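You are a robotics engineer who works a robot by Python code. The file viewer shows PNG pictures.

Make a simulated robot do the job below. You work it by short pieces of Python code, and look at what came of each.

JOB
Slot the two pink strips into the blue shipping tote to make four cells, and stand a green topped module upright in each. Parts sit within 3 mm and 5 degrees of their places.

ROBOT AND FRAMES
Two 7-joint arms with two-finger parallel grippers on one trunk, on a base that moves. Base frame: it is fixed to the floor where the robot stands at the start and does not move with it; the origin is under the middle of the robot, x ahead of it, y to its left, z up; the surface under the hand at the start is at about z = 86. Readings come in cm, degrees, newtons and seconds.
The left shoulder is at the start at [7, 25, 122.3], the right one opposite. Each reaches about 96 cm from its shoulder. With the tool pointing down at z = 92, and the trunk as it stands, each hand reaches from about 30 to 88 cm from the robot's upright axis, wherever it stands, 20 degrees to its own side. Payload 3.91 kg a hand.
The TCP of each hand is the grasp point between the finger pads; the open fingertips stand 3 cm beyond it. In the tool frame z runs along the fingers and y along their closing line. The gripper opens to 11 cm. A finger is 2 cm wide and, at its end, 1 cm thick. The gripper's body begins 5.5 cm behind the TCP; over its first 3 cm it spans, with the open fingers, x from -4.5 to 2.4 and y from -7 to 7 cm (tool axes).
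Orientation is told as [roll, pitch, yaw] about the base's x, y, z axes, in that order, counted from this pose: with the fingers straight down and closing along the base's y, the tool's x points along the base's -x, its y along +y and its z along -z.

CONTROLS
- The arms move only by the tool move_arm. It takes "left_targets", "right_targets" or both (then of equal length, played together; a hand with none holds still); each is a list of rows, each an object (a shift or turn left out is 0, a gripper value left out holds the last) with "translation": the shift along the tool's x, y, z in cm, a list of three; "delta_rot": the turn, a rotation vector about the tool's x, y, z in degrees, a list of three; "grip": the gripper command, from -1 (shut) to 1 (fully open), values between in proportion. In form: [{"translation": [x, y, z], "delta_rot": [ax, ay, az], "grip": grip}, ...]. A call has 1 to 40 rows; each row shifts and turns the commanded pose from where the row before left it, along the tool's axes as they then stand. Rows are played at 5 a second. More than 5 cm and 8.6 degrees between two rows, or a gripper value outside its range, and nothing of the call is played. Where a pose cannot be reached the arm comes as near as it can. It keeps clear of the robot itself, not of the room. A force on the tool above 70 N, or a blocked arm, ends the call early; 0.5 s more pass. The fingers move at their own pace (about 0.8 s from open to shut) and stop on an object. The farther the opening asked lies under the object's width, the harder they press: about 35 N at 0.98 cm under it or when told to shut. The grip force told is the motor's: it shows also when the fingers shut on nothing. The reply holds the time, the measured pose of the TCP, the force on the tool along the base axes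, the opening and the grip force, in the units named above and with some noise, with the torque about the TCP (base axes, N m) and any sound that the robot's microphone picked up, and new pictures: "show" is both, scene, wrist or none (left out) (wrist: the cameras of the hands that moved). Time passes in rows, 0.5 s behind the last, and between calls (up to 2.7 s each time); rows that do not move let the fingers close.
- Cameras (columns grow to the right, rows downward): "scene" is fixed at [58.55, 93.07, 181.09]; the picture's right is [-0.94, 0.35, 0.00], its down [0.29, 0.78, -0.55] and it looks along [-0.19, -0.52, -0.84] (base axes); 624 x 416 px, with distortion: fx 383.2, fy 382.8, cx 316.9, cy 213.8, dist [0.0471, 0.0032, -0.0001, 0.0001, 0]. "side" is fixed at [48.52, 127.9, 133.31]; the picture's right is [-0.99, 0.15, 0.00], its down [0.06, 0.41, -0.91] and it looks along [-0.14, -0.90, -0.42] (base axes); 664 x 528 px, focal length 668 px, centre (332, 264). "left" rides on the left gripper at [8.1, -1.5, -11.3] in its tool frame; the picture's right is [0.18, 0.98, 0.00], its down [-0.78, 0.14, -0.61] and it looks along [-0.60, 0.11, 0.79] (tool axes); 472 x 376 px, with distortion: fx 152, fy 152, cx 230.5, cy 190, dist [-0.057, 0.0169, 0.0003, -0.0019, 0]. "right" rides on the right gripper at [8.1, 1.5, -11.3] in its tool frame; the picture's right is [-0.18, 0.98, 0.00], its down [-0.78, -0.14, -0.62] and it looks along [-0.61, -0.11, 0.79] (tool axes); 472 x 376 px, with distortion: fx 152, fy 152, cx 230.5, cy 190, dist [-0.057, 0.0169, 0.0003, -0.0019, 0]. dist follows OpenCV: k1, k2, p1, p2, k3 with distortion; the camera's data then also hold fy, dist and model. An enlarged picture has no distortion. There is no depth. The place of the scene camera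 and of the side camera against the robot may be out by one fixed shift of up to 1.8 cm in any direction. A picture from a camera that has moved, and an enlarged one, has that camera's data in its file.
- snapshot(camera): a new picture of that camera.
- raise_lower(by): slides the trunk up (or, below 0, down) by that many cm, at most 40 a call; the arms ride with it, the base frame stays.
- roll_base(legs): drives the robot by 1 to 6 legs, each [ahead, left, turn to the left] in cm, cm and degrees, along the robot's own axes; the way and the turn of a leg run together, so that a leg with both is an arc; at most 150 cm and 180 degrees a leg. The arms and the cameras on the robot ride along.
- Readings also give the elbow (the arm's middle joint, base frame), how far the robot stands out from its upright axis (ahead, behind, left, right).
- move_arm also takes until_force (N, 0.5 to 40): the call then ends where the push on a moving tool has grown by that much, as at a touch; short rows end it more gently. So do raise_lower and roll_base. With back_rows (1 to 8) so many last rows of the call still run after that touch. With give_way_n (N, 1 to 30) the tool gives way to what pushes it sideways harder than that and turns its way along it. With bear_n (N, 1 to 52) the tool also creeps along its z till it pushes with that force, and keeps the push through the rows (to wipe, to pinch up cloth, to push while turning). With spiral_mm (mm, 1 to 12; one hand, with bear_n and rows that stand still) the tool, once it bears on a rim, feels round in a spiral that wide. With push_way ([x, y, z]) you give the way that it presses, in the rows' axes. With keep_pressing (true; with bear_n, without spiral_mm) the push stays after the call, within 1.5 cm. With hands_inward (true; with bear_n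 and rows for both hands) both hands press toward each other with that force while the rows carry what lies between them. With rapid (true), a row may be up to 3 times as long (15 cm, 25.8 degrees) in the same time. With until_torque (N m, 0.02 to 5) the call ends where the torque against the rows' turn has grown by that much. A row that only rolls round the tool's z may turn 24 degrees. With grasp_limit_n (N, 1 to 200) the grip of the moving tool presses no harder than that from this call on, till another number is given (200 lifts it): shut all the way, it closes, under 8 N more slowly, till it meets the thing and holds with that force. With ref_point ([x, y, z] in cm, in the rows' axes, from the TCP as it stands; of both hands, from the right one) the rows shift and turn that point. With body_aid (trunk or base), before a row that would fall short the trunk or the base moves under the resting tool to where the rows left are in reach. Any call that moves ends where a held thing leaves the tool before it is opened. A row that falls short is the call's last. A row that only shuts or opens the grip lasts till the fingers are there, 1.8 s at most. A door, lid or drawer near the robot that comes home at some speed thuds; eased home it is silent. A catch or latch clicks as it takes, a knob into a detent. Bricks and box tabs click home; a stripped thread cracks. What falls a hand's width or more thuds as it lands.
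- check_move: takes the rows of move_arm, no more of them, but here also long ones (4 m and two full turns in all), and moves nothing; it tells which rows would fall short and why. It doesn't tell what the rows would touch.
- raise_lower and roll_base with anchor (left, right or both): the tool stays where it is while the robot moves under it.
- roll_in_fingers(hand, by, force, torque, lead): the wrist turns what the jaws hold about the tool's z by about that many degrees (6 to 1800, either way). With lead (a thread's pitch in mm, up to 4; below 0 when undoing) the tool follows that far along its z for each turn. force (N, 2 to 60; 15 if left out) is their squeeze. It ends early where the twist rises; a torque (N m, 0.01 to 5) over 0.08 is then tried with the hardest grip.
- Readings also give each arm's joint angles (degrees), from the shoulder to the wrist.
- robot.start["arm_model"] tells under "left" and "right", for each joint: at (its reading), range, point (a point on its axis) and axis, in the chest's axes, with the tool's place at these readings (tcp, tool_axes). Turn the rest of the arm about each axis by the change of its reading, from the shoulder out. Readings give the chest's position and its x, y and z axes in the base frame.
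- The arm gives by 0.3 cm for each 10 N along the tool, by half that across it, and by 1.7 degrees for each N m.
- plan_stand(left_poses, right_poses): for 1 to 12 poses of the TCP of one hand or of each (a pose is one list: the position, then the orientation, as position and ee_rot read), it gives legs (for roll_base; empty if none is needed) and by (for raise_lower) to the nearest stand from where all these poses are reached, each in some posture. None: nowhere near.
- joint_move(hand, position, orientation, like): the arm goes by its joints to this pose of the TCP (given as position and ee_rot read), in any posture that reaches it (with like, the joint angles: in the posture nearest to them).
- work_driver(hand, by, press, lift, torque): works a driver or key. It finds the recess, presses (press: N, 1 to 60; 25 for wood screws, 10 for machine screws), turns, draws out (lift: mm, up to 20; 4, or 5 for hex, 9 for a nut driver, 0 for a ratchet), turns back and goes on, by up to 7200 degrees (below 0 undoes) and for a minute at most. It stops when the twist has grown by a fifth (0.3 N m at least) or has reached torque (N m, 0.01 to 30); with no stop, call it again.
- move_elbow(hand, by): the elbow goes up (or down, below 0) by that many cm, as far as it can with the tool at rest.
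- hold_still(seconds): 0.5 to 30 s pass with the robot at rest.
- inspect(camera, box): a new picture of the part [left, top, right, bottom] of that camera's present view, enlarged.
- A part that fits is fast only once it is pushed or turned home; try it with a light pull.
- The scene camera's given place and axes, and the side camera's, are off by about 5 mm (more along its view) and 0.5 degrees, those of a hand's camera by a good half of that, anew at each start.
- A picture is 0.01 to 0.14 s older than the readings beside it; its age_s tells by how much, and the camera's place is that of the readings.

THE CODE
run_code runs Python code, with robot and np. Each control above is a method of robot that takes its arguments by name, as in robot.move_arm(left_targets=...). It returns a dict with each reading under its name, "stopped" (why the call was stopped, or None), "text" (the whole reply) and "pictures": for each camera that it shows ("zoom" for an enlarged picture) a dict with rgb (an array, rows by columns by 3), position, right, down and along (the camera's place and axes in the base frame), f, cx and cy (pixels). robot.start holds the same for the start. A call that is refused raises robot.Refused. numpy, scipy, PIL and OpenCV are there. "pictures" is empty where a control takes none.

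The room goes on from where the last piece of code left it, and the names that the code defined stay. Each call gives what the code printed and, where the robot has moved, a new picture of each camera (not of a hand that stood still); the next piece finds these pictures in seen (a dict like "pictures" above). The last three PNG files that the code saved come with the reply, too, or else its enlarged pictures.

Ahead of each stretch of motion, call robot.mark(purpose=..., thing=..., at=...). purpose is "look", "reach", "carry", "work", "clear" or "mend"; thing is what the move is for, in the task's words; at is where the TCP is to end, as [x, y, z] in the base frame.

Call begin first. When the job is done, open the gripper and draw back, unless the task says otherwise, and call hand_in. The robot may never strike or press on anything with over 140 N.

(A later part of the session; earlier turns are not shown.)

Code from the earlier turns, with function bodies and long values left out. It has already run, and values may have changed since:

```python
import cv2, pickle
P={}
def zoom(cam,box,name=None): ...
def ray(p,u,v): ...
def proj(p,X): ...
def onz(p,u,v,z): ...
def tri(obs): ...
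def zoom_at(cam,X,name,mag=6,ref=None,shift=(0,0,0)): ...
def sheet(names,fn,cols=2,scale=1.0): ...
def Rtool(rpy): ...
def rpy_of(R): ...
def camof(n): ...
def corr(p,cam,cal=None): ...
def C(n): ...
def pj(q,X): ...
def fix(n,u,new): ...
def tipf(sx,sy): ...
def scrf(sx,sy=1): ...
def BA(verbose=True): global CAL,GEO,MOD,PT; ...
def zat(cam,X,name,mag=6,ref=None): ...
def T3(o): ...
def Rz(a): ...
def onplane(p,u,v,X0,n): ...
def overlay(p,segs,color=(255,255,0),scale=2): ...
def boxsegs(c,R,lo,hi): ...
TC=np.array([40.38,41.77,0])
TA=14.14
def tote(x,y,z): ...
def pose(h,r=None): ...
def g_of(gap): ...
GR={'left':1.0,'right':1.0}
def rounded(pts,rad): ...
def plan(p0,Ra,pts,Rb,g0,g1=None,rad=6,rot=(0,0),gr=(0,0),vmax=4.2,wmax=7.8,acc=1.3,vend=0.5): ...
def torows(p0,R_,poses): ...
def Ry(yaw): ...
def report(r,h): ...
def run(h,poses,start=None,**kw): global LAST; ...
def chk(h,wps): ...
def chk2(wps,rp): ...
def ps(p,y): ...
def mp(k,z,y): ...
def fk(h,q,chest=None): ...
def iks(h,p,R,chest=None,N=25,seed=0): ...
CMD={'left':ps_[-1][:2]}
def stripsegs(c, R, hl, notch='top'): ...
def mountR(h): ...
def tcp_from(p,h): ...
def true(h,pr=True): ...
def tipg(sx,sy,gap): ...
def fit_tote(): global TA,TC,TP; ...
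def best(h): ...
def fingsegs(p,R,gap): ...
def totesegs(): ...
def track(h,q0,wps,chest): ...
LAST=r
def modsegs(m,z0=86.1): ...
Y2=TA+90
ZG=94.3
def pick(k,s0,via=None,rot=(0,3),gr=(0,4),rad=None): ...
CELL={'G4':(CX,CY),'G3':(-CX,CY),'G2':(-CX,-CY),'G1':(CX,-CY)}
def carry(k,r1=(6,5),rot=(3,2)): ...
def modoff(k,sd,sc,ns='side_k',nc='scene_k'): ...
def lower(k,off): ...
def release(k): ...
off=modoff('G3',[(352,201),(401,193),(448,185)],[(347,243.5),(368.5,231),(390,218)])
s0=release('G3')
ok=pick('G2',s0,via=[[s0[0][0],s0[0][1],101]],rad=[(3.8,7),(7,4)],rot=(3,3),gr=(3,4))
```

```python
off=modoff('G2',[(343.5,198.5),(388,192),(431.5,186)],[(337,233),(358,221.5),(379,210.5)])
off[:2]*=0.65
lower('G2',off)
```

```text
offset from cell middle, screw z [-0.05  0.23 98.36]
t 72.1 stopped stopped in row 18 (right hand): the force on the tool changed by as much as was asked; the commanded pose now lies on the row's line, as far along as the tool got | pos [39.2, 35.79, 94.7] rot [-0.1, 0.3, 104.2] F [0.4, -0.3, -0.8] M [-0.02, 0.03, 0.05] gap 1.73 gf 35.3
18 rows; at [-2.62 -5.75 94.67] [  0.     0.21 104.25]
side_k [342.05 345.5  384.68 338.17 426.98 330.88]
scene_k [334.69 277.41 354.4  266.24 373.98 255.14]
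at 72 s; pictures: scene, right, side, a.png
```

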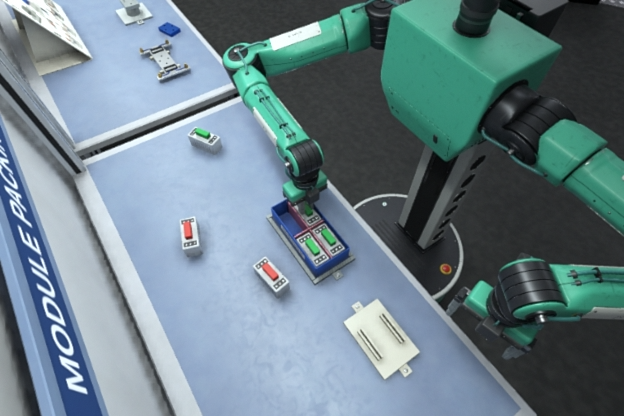

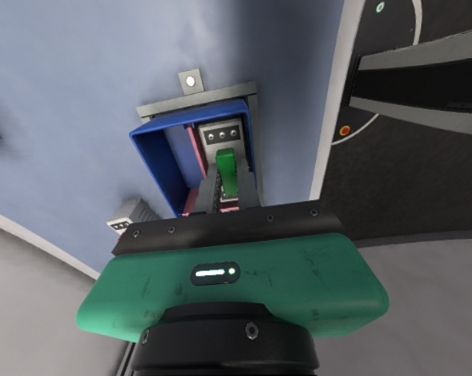

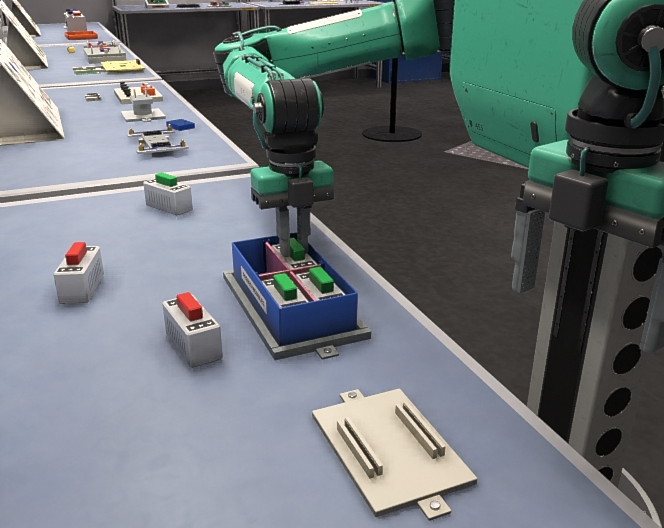

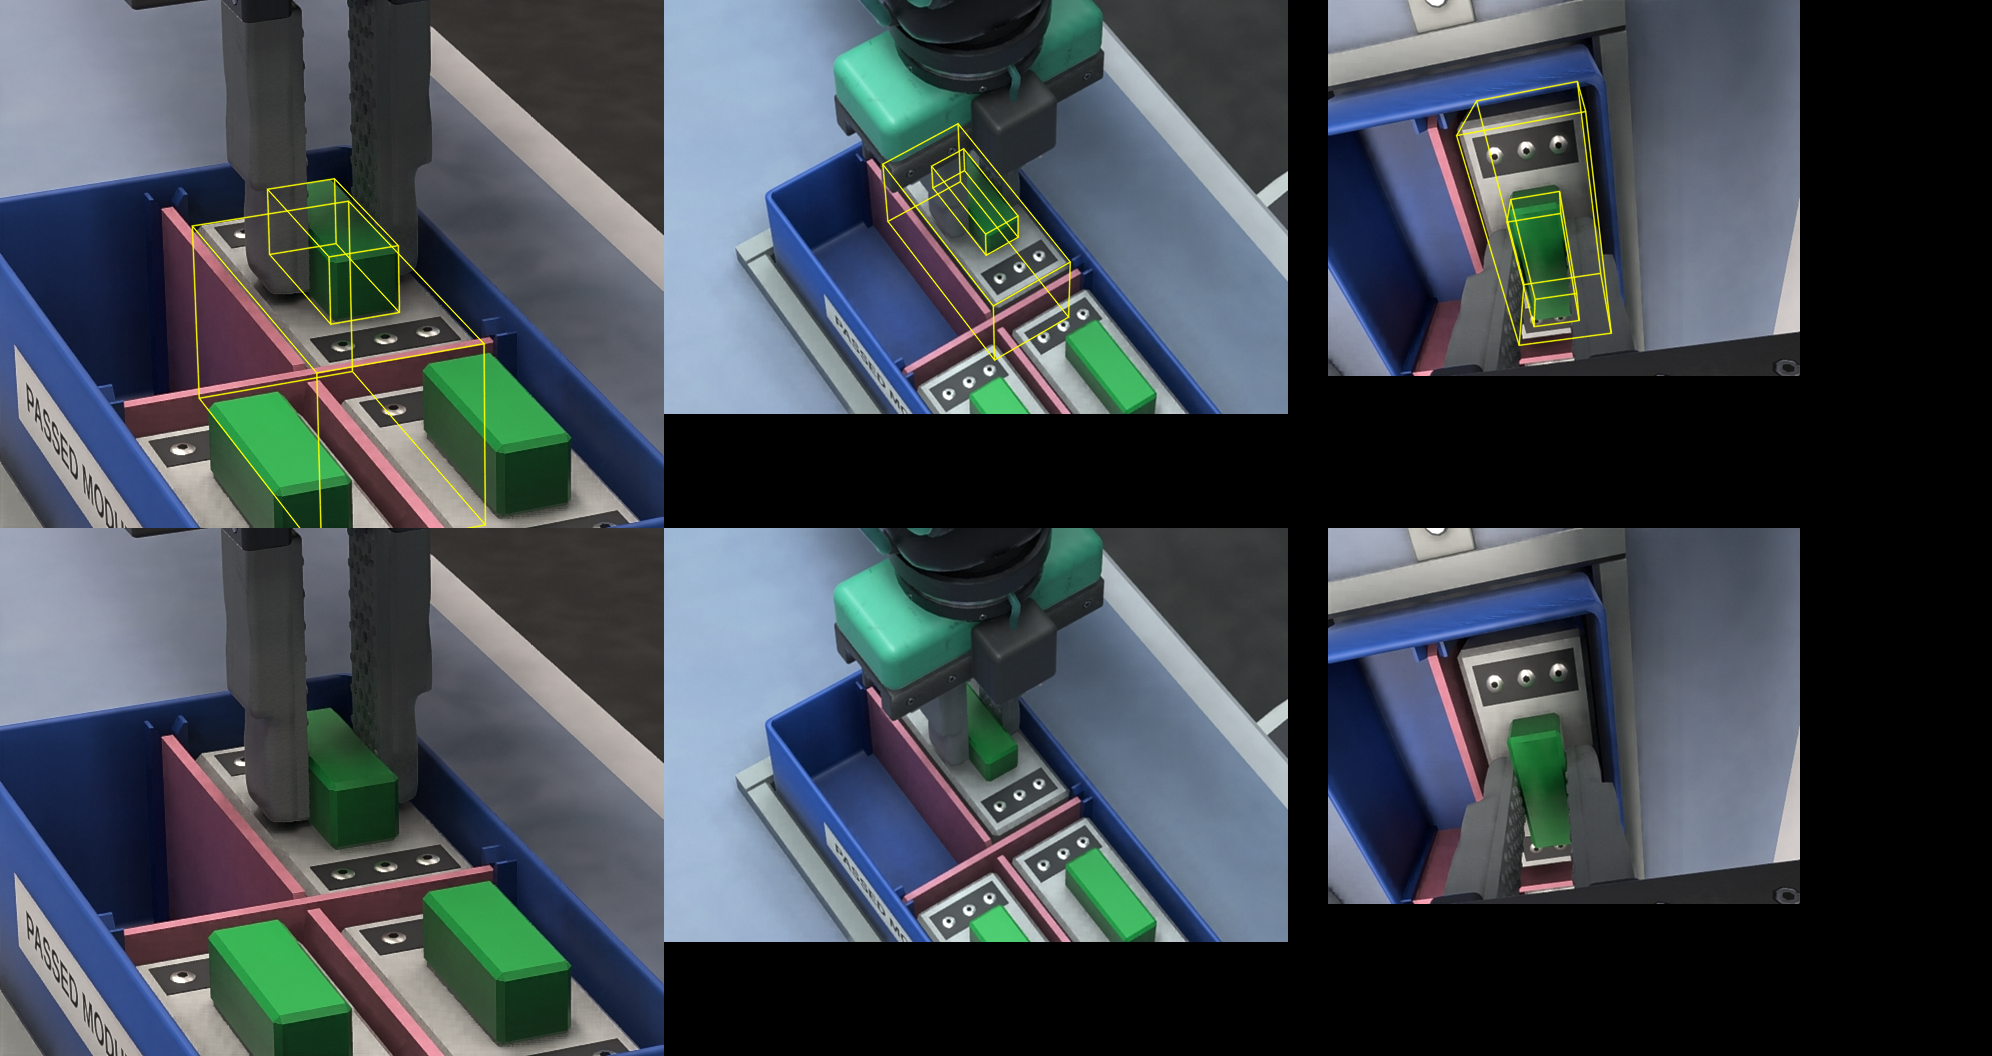

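```python
modoff('G2',[(343,346),(386,338.5),(428,331.5)],[(335,277.5),(355,266.5),(375,255.5)])
s0=release('G2')
ok=pick('G1',s0,via=[[s0[0][0],s0[0][1],101]],rad=[(3.8,7),(7,4)],rot=(3,3),gr=(3,4))
zat('side',[*MOD['G1'][:2],92],'side_j1',6);zoom('right',[170,85,300,215],'right_j1')
sheet([overlay(C(n),modsegs(MOD['G1'])+fingsegs(*CMD['right'],1.7),scale=1) for n in['side_j1','right_j1']],'b.png',2)
if ok and 1.6<LAST['right_finger_gap']<1.9: carry('G1',r1=(6,6))
```

```text
offset from cell middle, screw z [-0.02  0.02 91.52]
t 72.7 stopped None | pos [39.15, 35.8, 94.75] rot [0.0, 0.3, 104.2] F [0.1, 0.5, -0.1] M [0.0, 0.0, 0.0] gap 2.33 gf 0.0
    left_mean force: [-0.31, 0.02, -0.11]
    right_mean force: [-0.03, -0.46, -0.19]
t 77.4 stopped None | pos [60.69, -3.26, 94.32] rot [0.1, -0.3, 132.8] F [0.5, -0.1, 0.0] M [-0.01, -0.02, 0.02] gap 3.94 gf 0.1
err [-0.1   0.05  0.04] [  0.06  -0.35 132.88]
t 78.6 stopped None | pos [60.66, -3.18, 94.29] rot [0.1, -0.3, 132.8] F [-0.6, 0.3, 0.2] M [0.05, 0.01, -0.02] gap 1.74 gf 35.3
    left_mean force: [-0.18, -0.19, -0.04]
    right_mean force: [0.09, 0.16, -0.41]
at grasp [-0.14  0.07  0.  ]
t 83.4 stopped None | pos [44.3, 37.06, 101.64] rot [0.0, 0.0, 104.2] F [-0.1, 0.2, -1.6] M [0.0, 0.0, 0.0] gap 1.74 gf 34.6
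err (tote axes) [0.02 0.   0.12] [ -0.04  -0.03 104.2 ]
side_k [328.97 193.64 374.54 186.91 419.73 180.23]
scene_k [333.88 235.84 355.08 224.11 376.14 212.46]
at 83 s; pictures: scene, right, side, b.png, a.png
```

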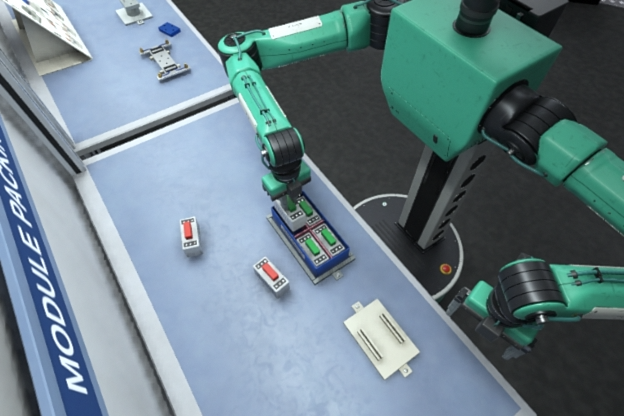

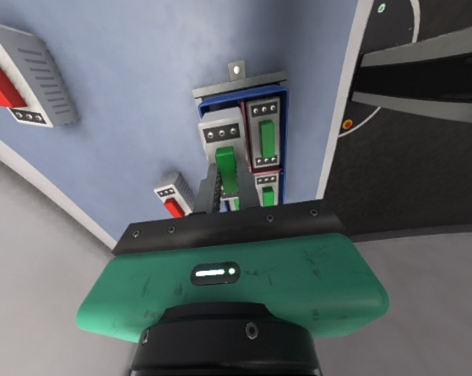

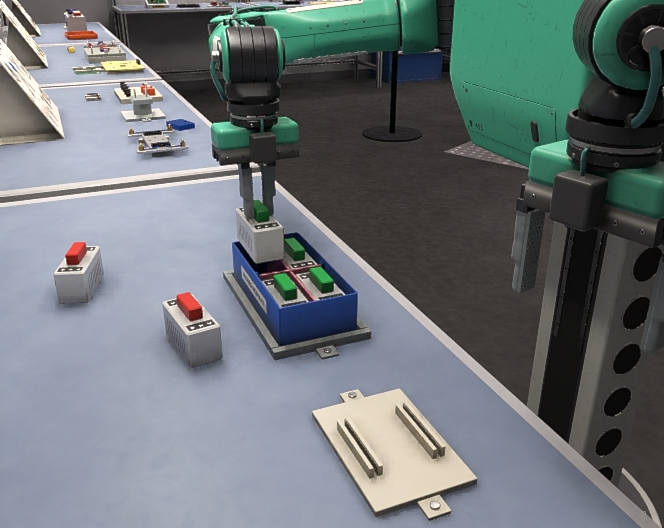

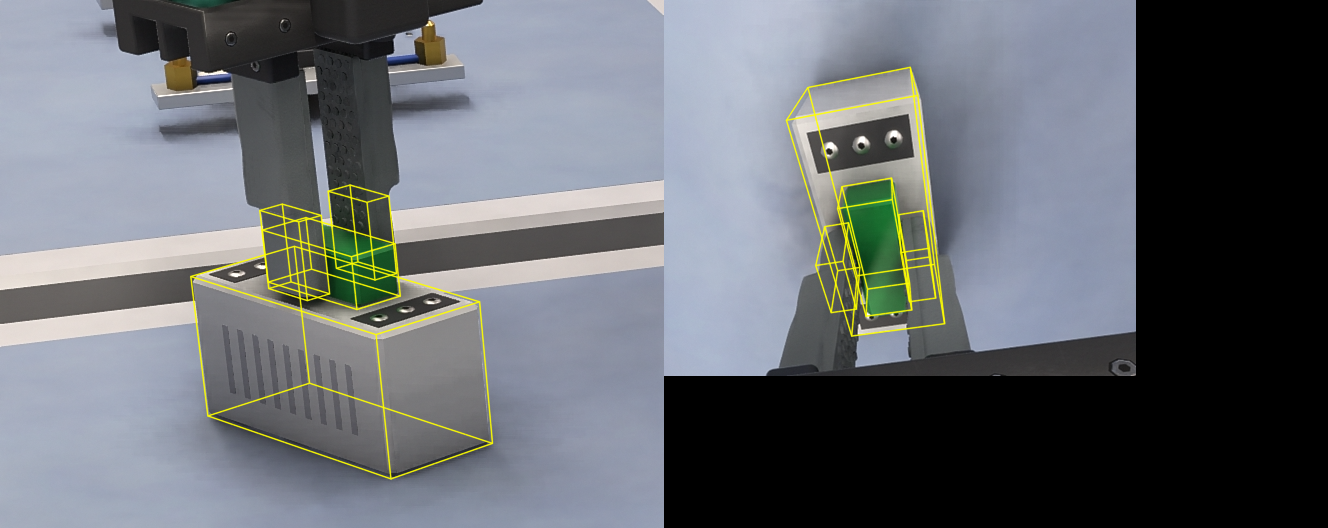

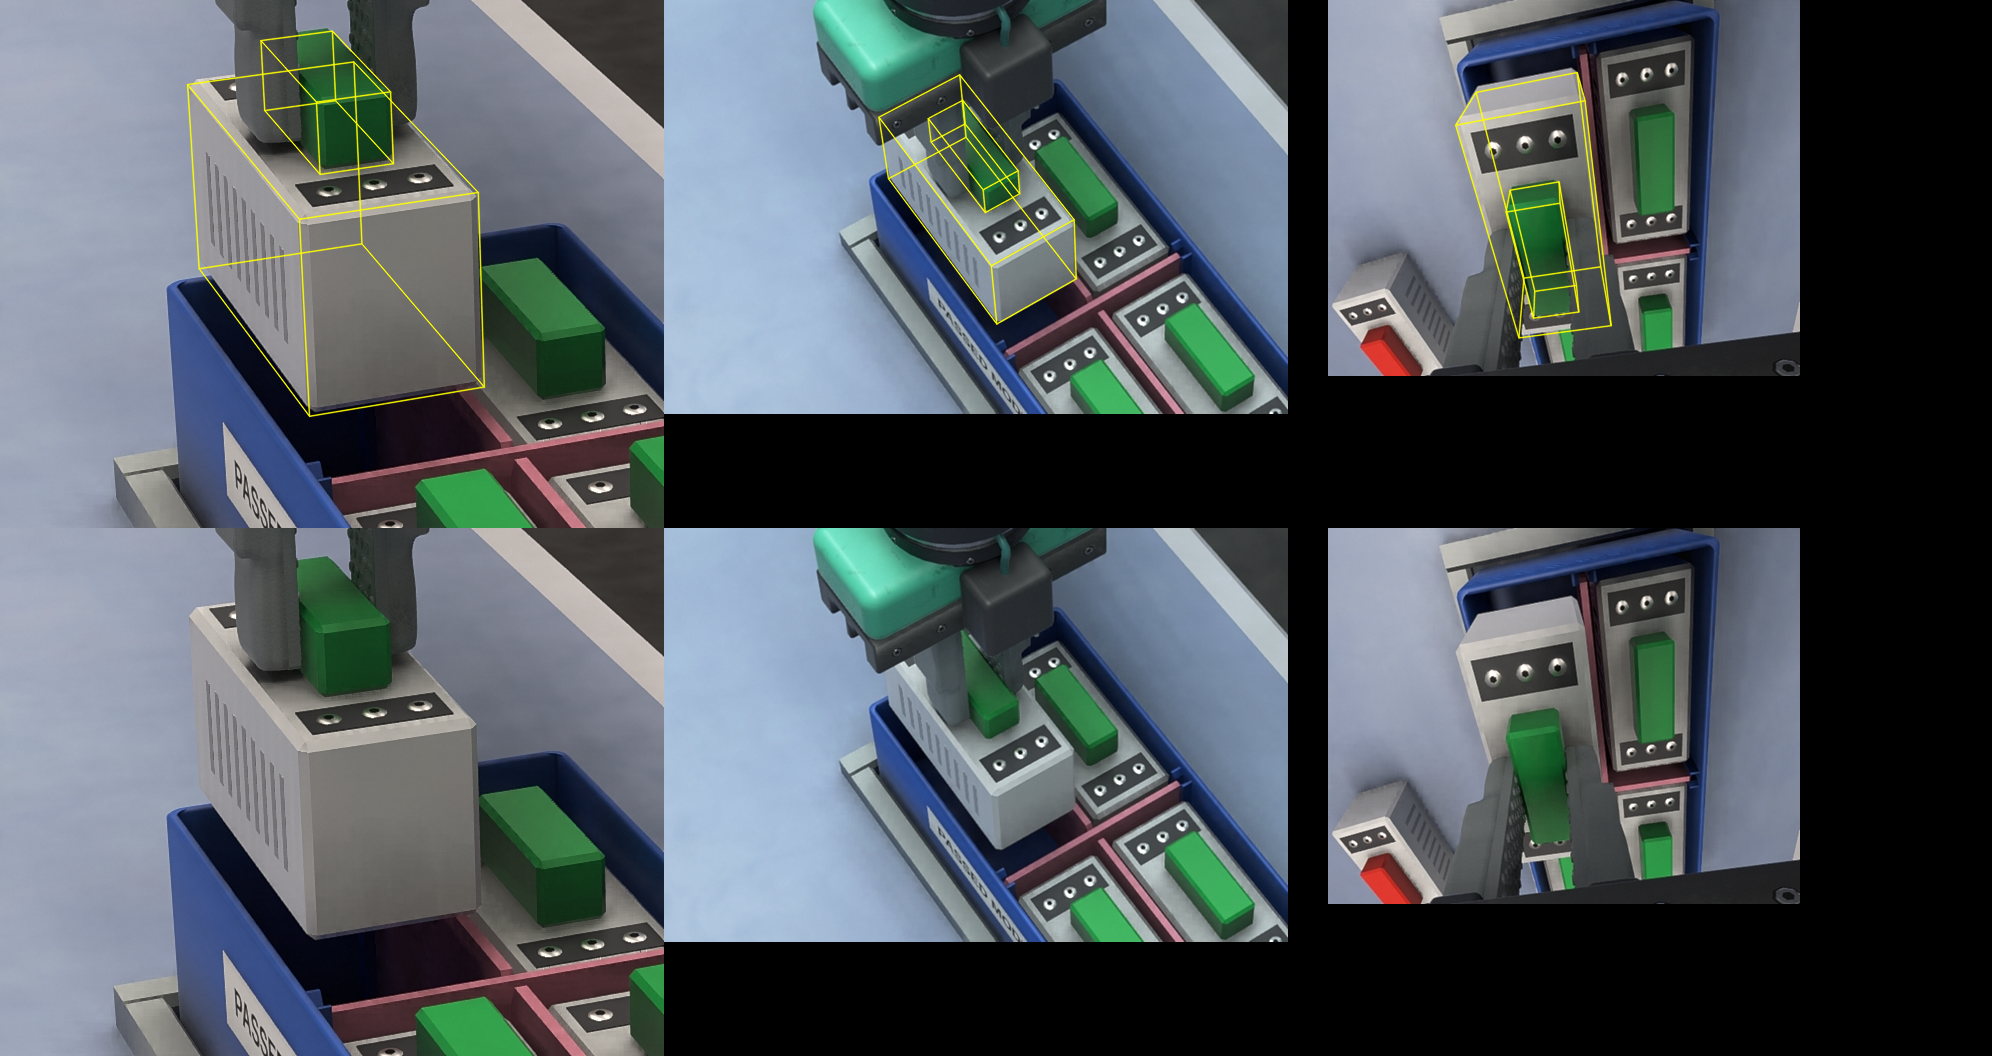

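```python
off=modoff('G1',[(329,191.5),(375,184.5),(420,178)],[(335,236.5),(356.5,225),(377.5,213)])
off[:2]*=0.65
lower('G1',off)
```

```text
offset from cell middle, screw z [ 0.02  0.12 98.41]
t 85.1 stopped stopped in row 6 (right hand): the force on the tool changed by as much as was asked; the commanded pose now lies on the row's line, as far along as the tool got | pos [44.32, 36.89, 100.4] rot [0.0, 0.0, 104.2] F [0.2, -0.7, -1.6] M [0.03, 0.02, -0.02] gap 1.74 gf 34.7
18 rows; at [  2.65  -5.8  100.47] [ -0.06  -0.05 104.19]
side_k [335.6  350.98 379.76 343.37 423.56 335.83]
scene_k [334.45 279.74 354.49 268.38 374.4  257.1 ]
at 85 s; pictures: scene, right, side, a.png
```

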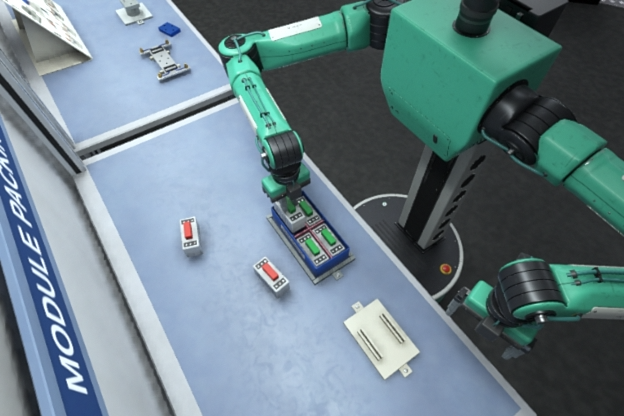

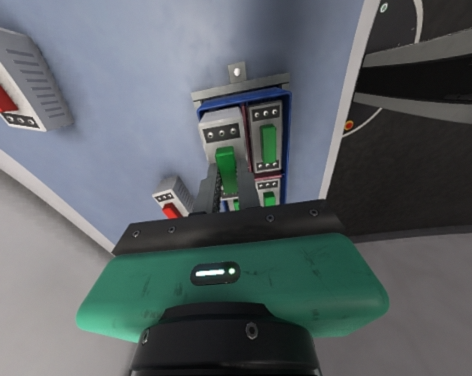

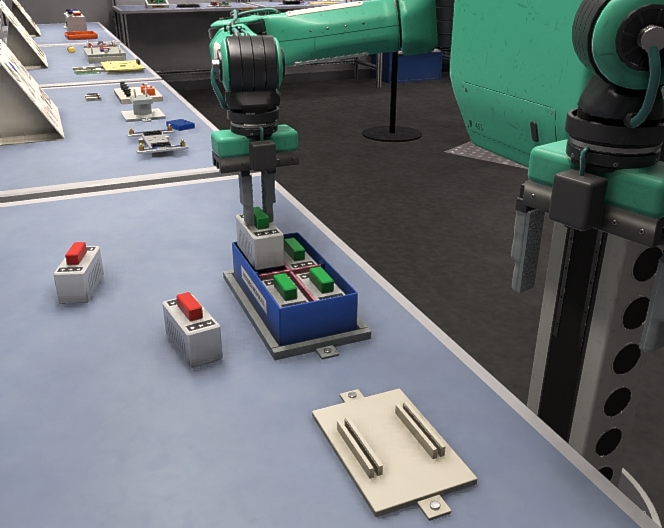

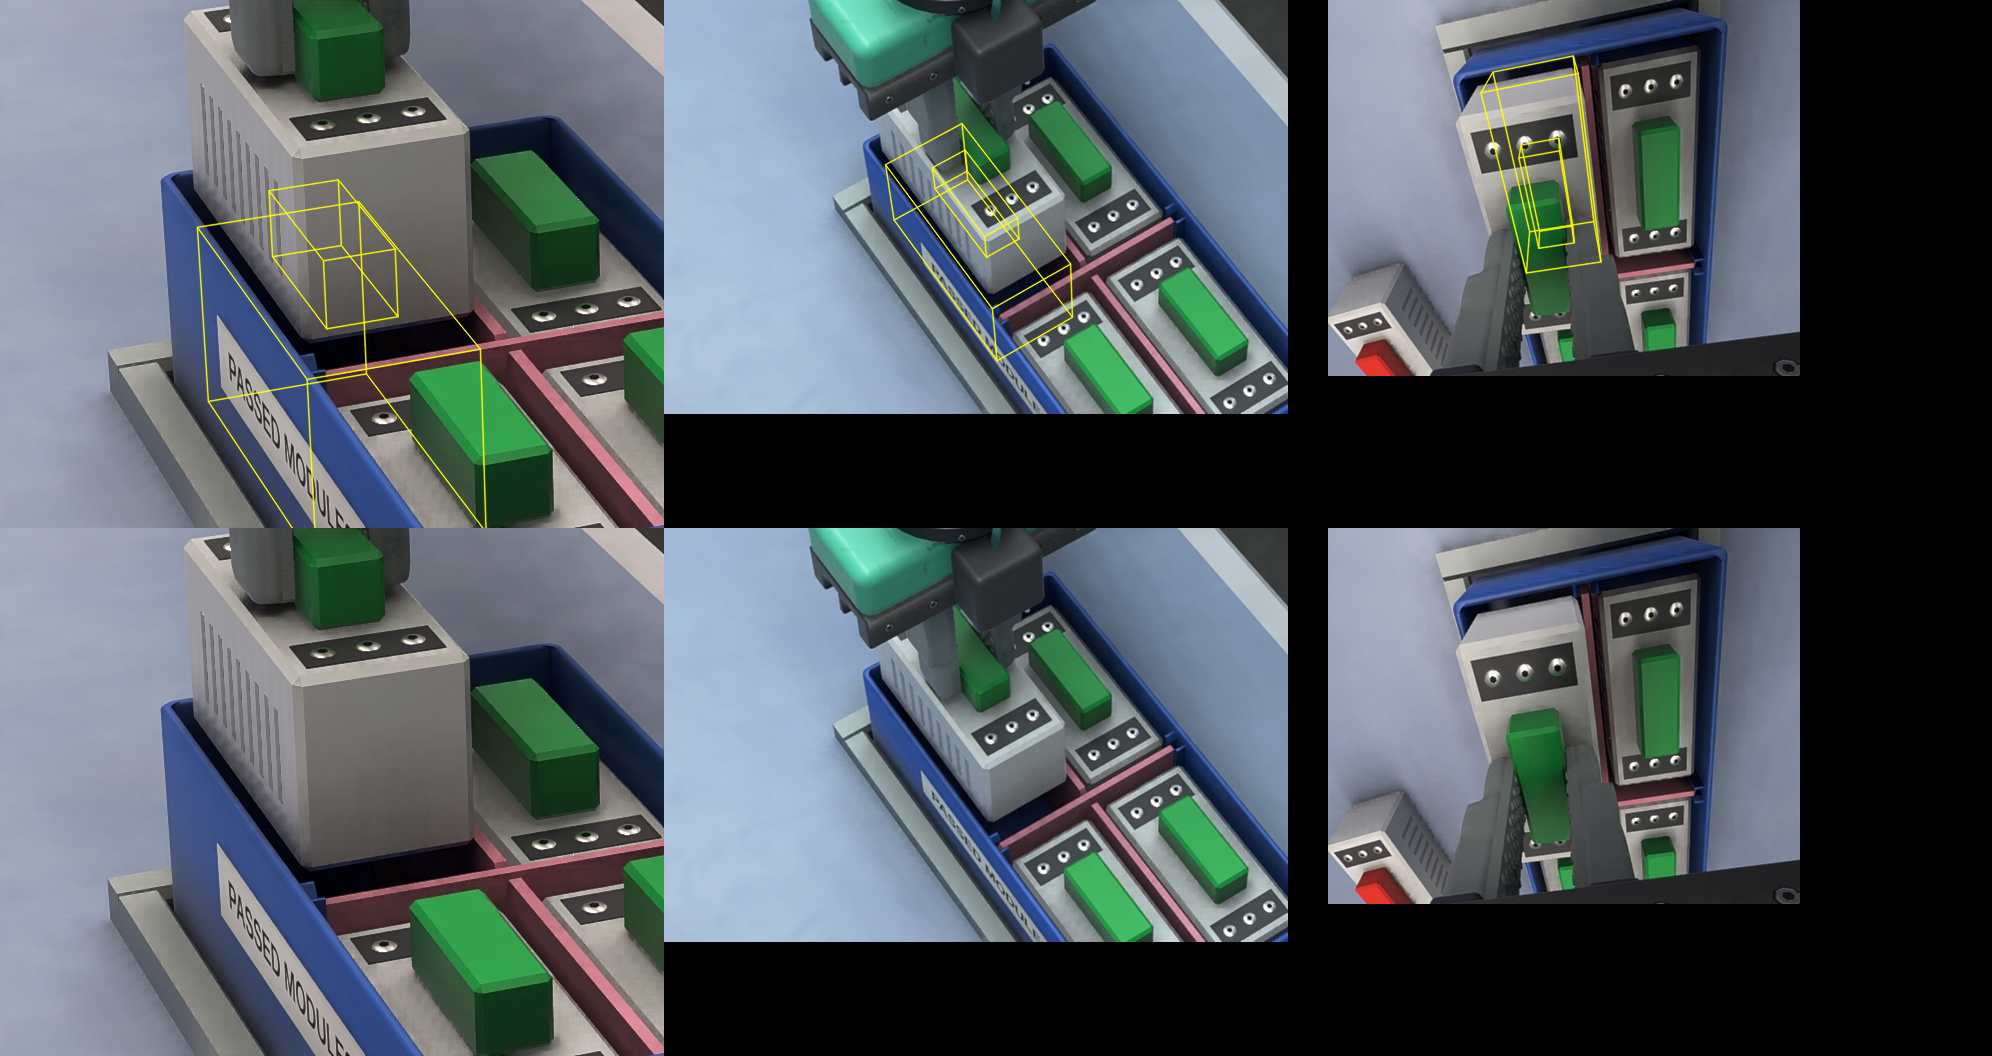

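```python
off=modoff('G1',[(322,125),(368,118),(413,111.5)],[(326.5,210.5),(347.5,198.5),(368.5,187)])
zoom('right',[190,85,270,150],'right_m1');zat('scene',tote(2.6,-7,93),'scene_m1',6)
im=P['right_m1']['rgb'];im=(255*(im/255.)**0.6).astype(np.uint8)
sheet([cv2.resize(im,None,fx=2,fy=2,interpolation=cv2.INTER_CUBIC)],'a.png',1)
print(LAST['text'])
```

```text
offset from cell middle, screw z [ 0.01 -0.17 97.27]
time: 85.1
left_position: [20.19, 83.31, 108.76]
left_ee_rot: [0.1, -0.2, 27.9]
left_contact_force: [-0.4, -0.2, -0.1]
left_moment: [0.0, 0.01, 0.0]
left_finger_gap: 10.97
left_grip_force: 0.0
left_joint angles: [-25.4, 87.4, 36.0, 122.5, 93.4, -100.0, 45.3]
left_elbow: [-15.67, 92.17, 121.34]
right_position: [44.32, 36.89, 100.4]
right_ee_rot: [0.0, 0.0, 104.2]
right_contact_force: [0.2, -0.7, -1.6]
right_moment: [0.03, 0.02, -0.02]
right_finger_gap: 1.74
right_grip_force: 34.7
right_joint angles: [81.7, 23.6, -84.6, 104.0, 82.9, -93.7, -10.4]
right_elbow: [44.38, -0.59, 117.54]
right joints allow a turn about the tool's z of: [180.0, -160.0]
trunk travel left (down, up): [-66.2, 27.8]
robot x, y, heading: [-7.55, 26.55, 14.2]
stands out: [58.6, 29.0, 72.5, 45.6]
chest position: [-7.38, 27.28, 122.59]
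chest axes: [[0.9703, 0.2418, -0.0033], [-0.2418, 0.9703, -0.0014], [0.0029, 0.0021, 1.0]]
stopped in row 6 (right hand): the force on the tool changed by as much as was asked; the commanded pose now lies on the row's line, as far along as the tool got
at 85 s; pictures: a.png
```

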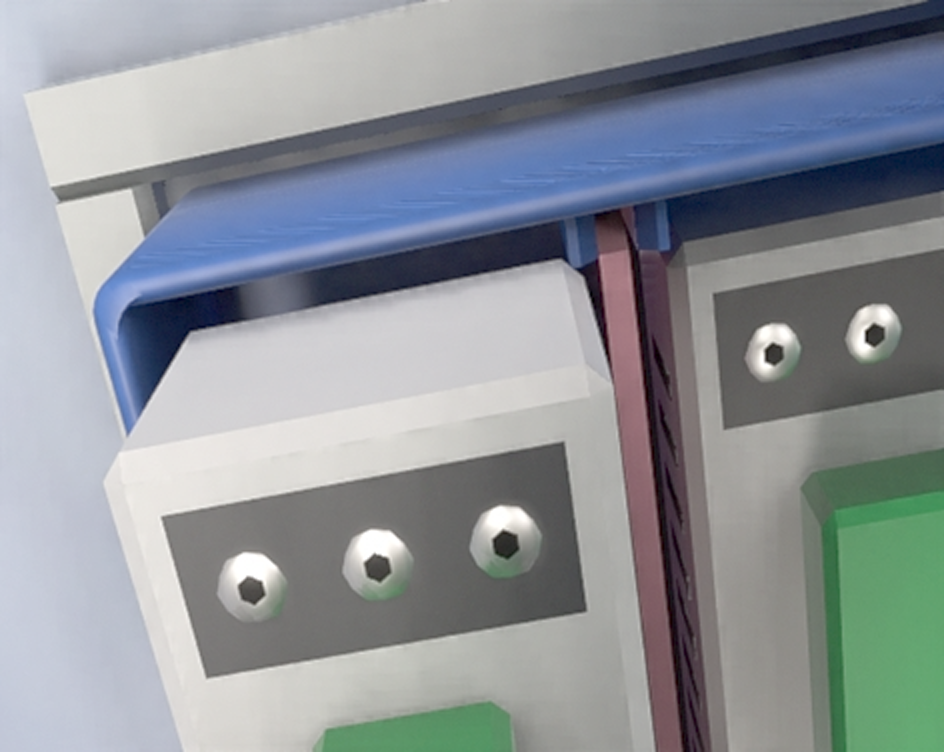

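```python
c=CELL['G1'];z0=ZG+off[2]-GEO['mz']
robot.mark(purpose='mend',thing='green topped module',at=tote(*c,ZG+0.4).tolist())
s0=(tote(c[0]+off[0],c[1]+off[1],z0),Ry(Y2))
a_=tote(c[0]+0.04,c[1]+0.05,z0+0.03)
ps_=[((s0[0]+3*a_)/4,s0[1],-1),(a_,s0[1],-1)]+plan(a_,s0[1],[tote(c[0]+0.02,c[1]+0.04,ZG+0.42-0.3)],Ry(Y2),-1,vmax=0.5,acc=0.1,vend=0.1)
r=run('right',ps_,start=s0,until_force=4)
b=best('right');print(len(ps_),'rows; at',Rz(TA).T@(b[0]-TC),rpy_of(b[1]))
zat('side',tote(*c,92),'side_k',6);zat('scene',tote(*c,92),'scene_k',6);zoom('right',[170,85,300,215],'right_k')
sg=modsegs([*tote(*c,0)[:2],Y2],86.52)+totesegs()
sheet([overlay(C(n),sg,scale=1) for n in['side_k','scene_k','right_k']]+['side_k','scene_k','right_k'],'a.png',3)
for n in['side_k','scene_k']:print(n,proj(C(n),[tote(c[0]+j*1.1,c[1]+3.708,GEO['mz']+.42) for j in(1,0,-1)]).ravel())
```

```text
t 89.3 stopped stopped in row 18 (right hand): the force on the tool changed by as much as was asked; the commanded pose now lies on the row's line, as far along as the tool got | pos [44.33, 37.14, 94.77] rot [0.0, -0.1, 104.2] F [0.4, 0.1, 0.9] M [0.1, 0.06, 0.02] gap 1.73 gf 34.9
18 rows; at [ 2.67 -5.56 94.77] [ -0.04  -0.16 104.29]
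side_k [335.6  350.98 379.76 343.37 423.56 335.83]
scene_k [334.45 279.74 354.49 268.38 374.4  257.1 ]
at 89 s; pictures: scene, right, side, a.png
```

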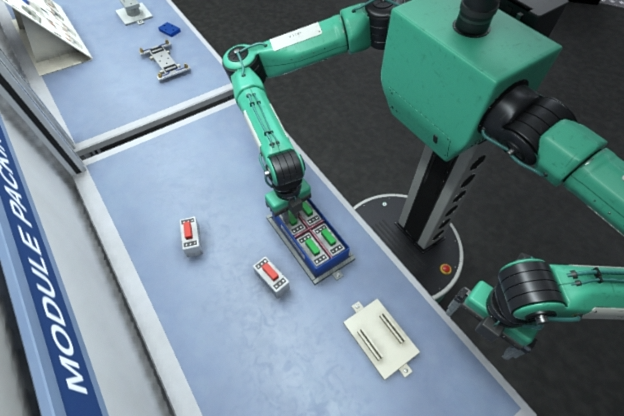

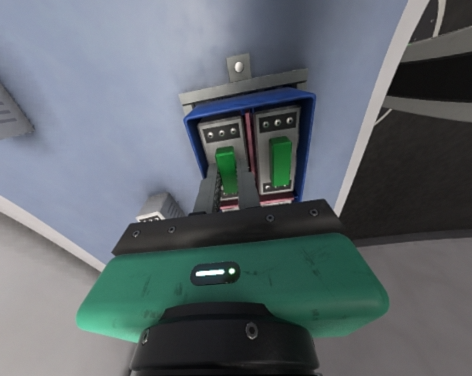

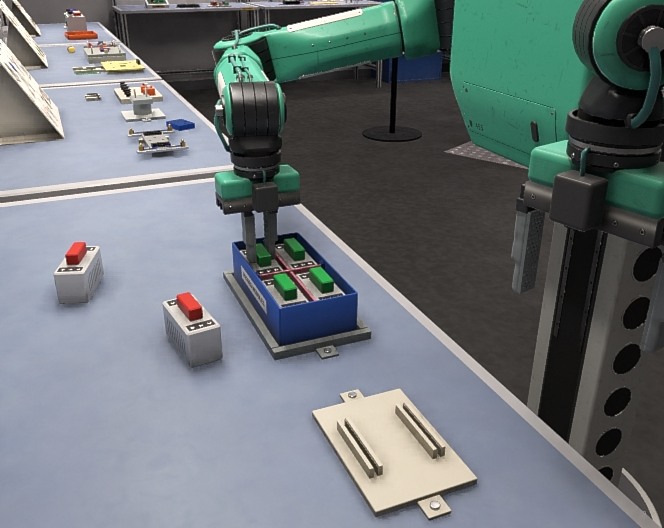

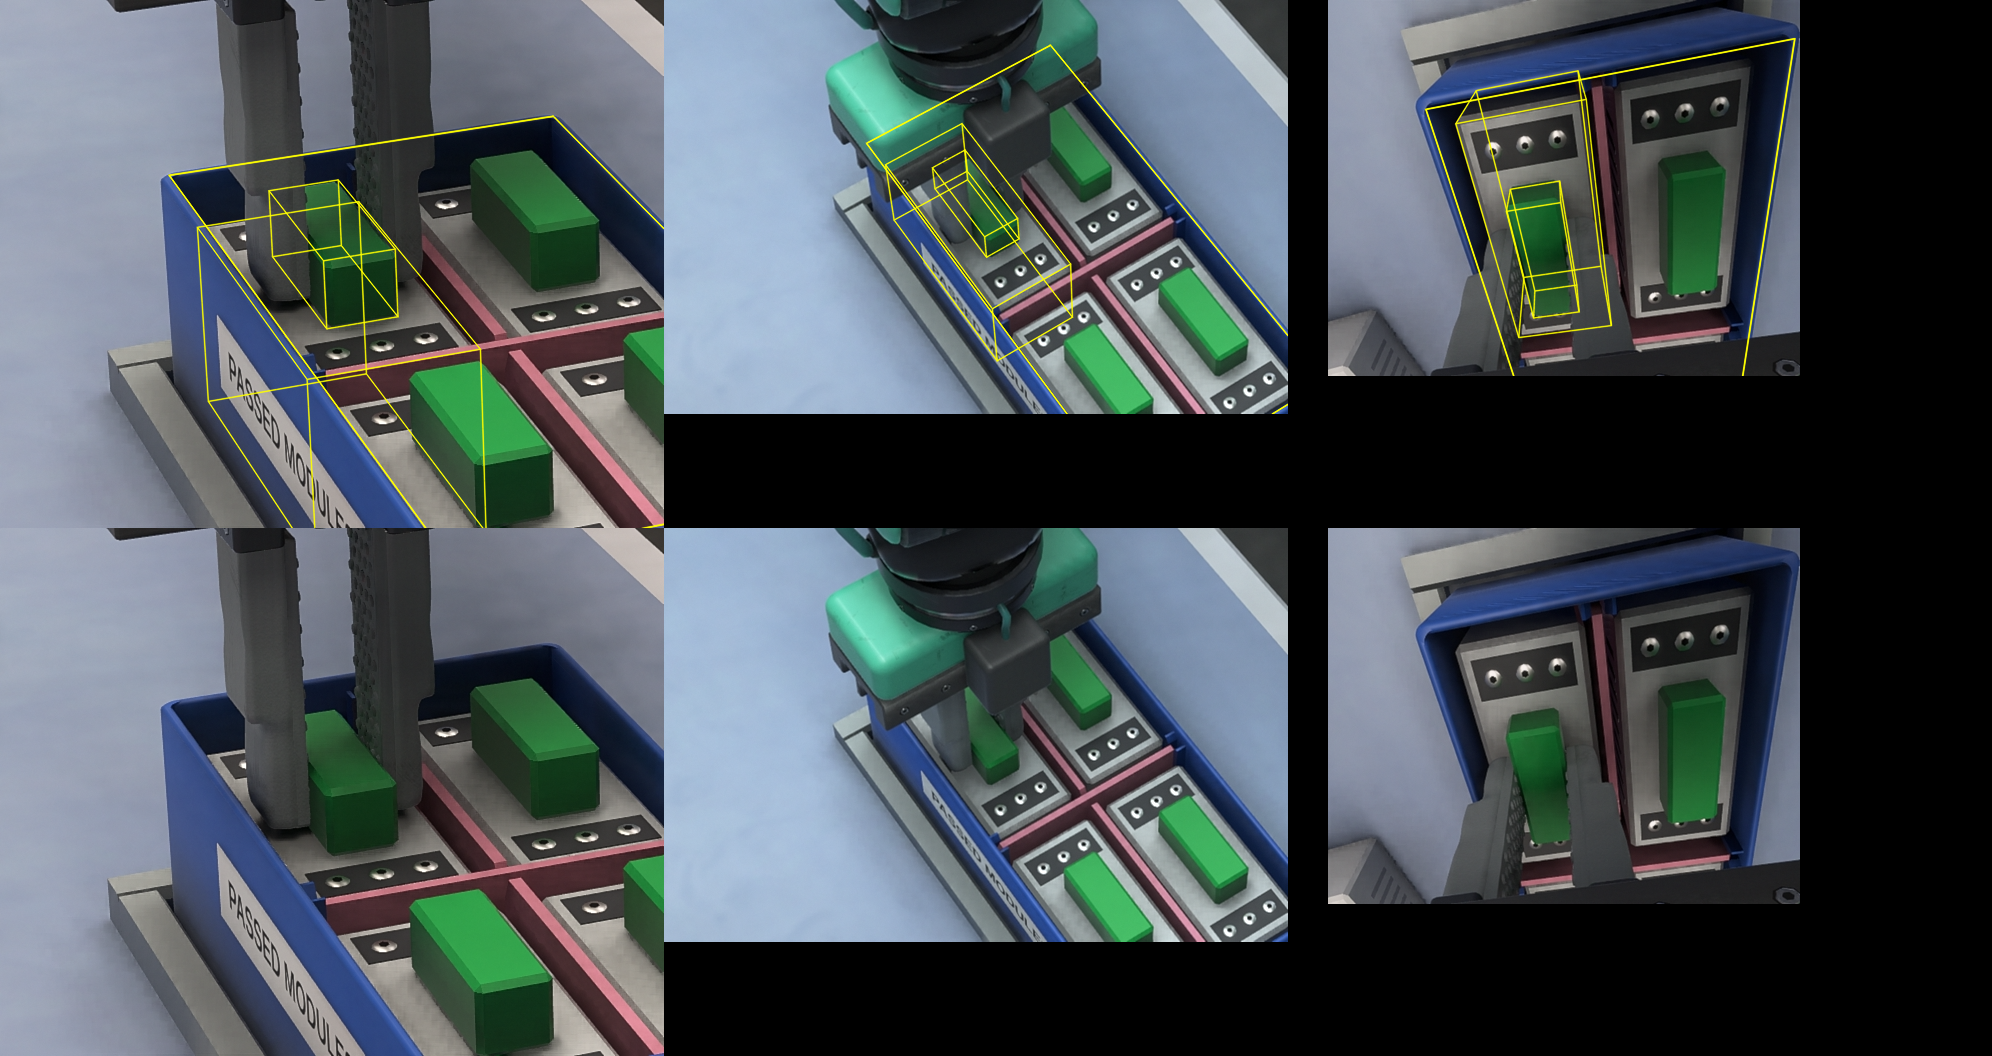

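```python
s0=release('G1')
end=tote(2.6,-16,112)
robot.mark(purpose='clear',thing='green topped module',at=end.tolist())
ps_=plan(*s0,[s0[0]+[0,0,11],end],Ry(Y2),GR['right'],1,rad=[(6,8)],gr=(4,0),vmax=3.5,acc=0.9,vend=0.3)
r=run('right',ps_,start=s0)
zat('scene',tote(0,0,92),'scene_z',4.6);zat('side',tote(0,0,91.5),'side_z',4.8)
sg=sum([modsegs([*tote(*c,0)[:2],Y2],86.52)[12:] for c in CELL.values()],[])+totesegs()
sg+=[(tote(0,-10.7,91.95),tote(0,10.7,91.95)),(tote(-4.7,0,91.95),tote(4.7,0,91.95))]
sheet([overlay(C(n),sg,scale=1.5) for n in['scene_z','side_z']],'a.png')
q=C('scene_z');g=cv2.cvtColor(np.ascontiguousarray(q['rgb']),cv2.COLOR_RGB2GRAY).astype(float)
for k,c in CELL.items():
    A=[];B=[]
    for i,j in [(1,1),(1,0),(1,-1),(-1,1),(-1,0),(-1,-1)]:
        u,v=proj(q,tote(c[0]+j*1.1,c[1]+i*3.708,91.52))[0]
        for _ in range(6):
            yy,xx=np.mgrid[int(v)-8:int(v)+9,int(u)-8:int(u)+9];w=np.clip(g[yy,xx]-110,0,60)*((xx-u)**2+(yy-v)**2<6.2**2)
            u,v=(w*xx).sum()/w.sum(),(w*yy).sum()/w.sum()
        A.append([j*1.1,i*3.708]);B.append((Rz(TA).T@(onz(q,u,v,91.52)-TC))[:2]-c)
    A=np.array(A);B=np.array(B);d=B[:3].mean(0)-B[3:].mean(0)
    print(k,'offset mm',10*B.mean(0),'yaw',round(np.degrees(np.arctan2(-d[0],d[1])),2))
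```

```text
t 89.9 stopped None | pos [44.17, 37.14, 94.67] rot [0.1, 0.0, 104.2] F [-0.6, -0.6, -0.5] M [0.03, 0.0, 0.03] gap 2.35 gf 0.0
    left_mean force: [0.2, -0.03, -0.3]
    right_mean force: [-0.35, -0.11, 0.46]
t 92.5 stopped None | pos [46.7, 27.06, 111.9] rot [-0.1, -0.2, 103.9] F [0.4, -0.5, -0.3] M [0.04, 0.0, 0.01] gap 10.99 gf 0.0
G4 offset mm [ 0.31 -0.05] yaw -0.31
G3 offset mm [ 0.73 -0.63] yaw -0.22
G2 offset mm [-0.56  0.42] yaw -0.19
G1 offset mm [-0.29  1.32] yaw -0.1
at 93 s; pictures: scene, right, side, a.png
```

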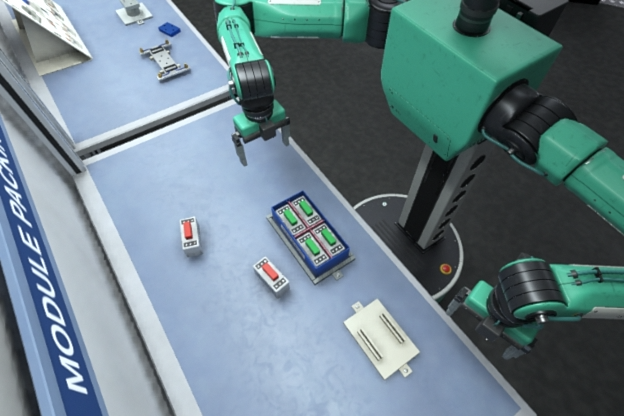

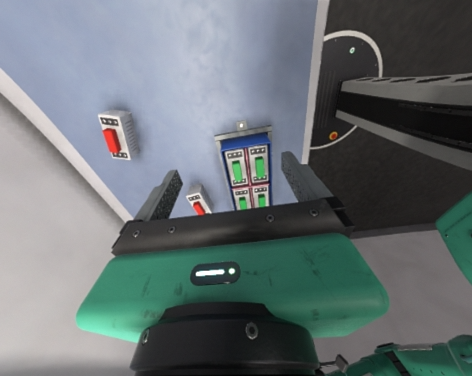

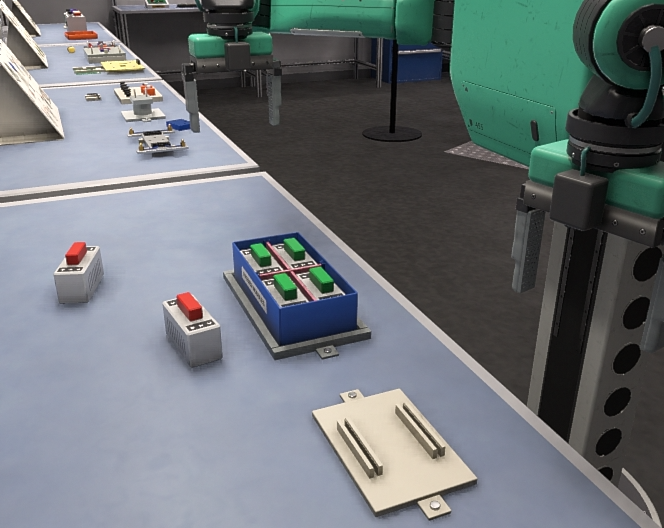

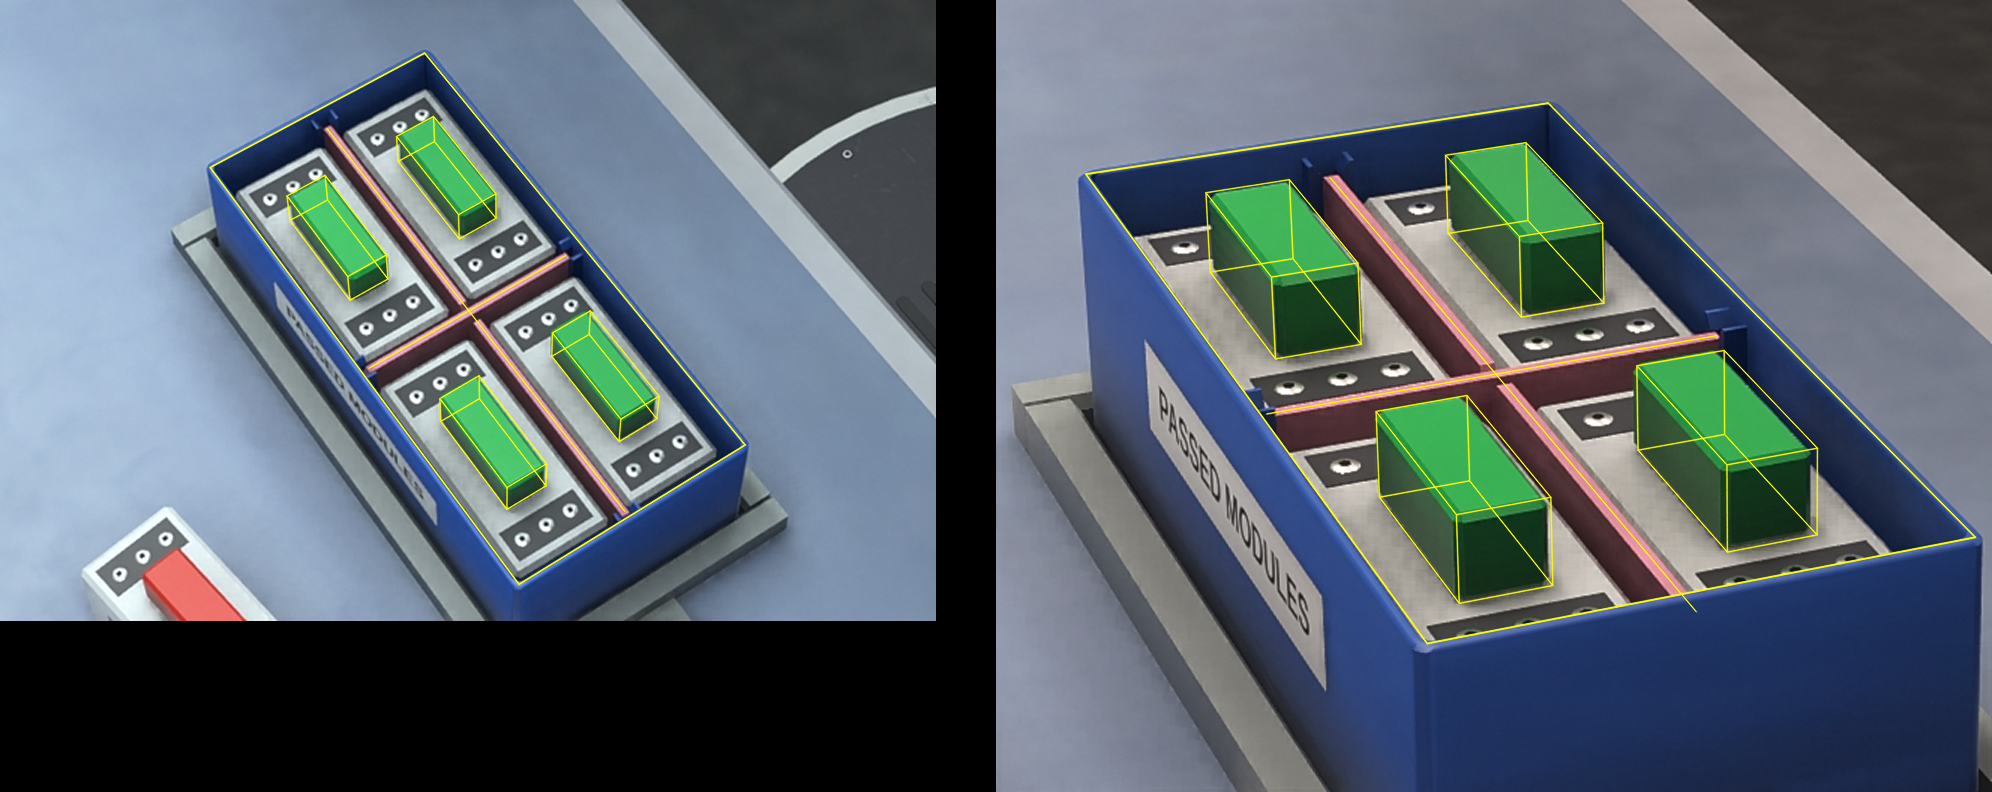

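Request:
hand_in()

```text
Handed in.
```

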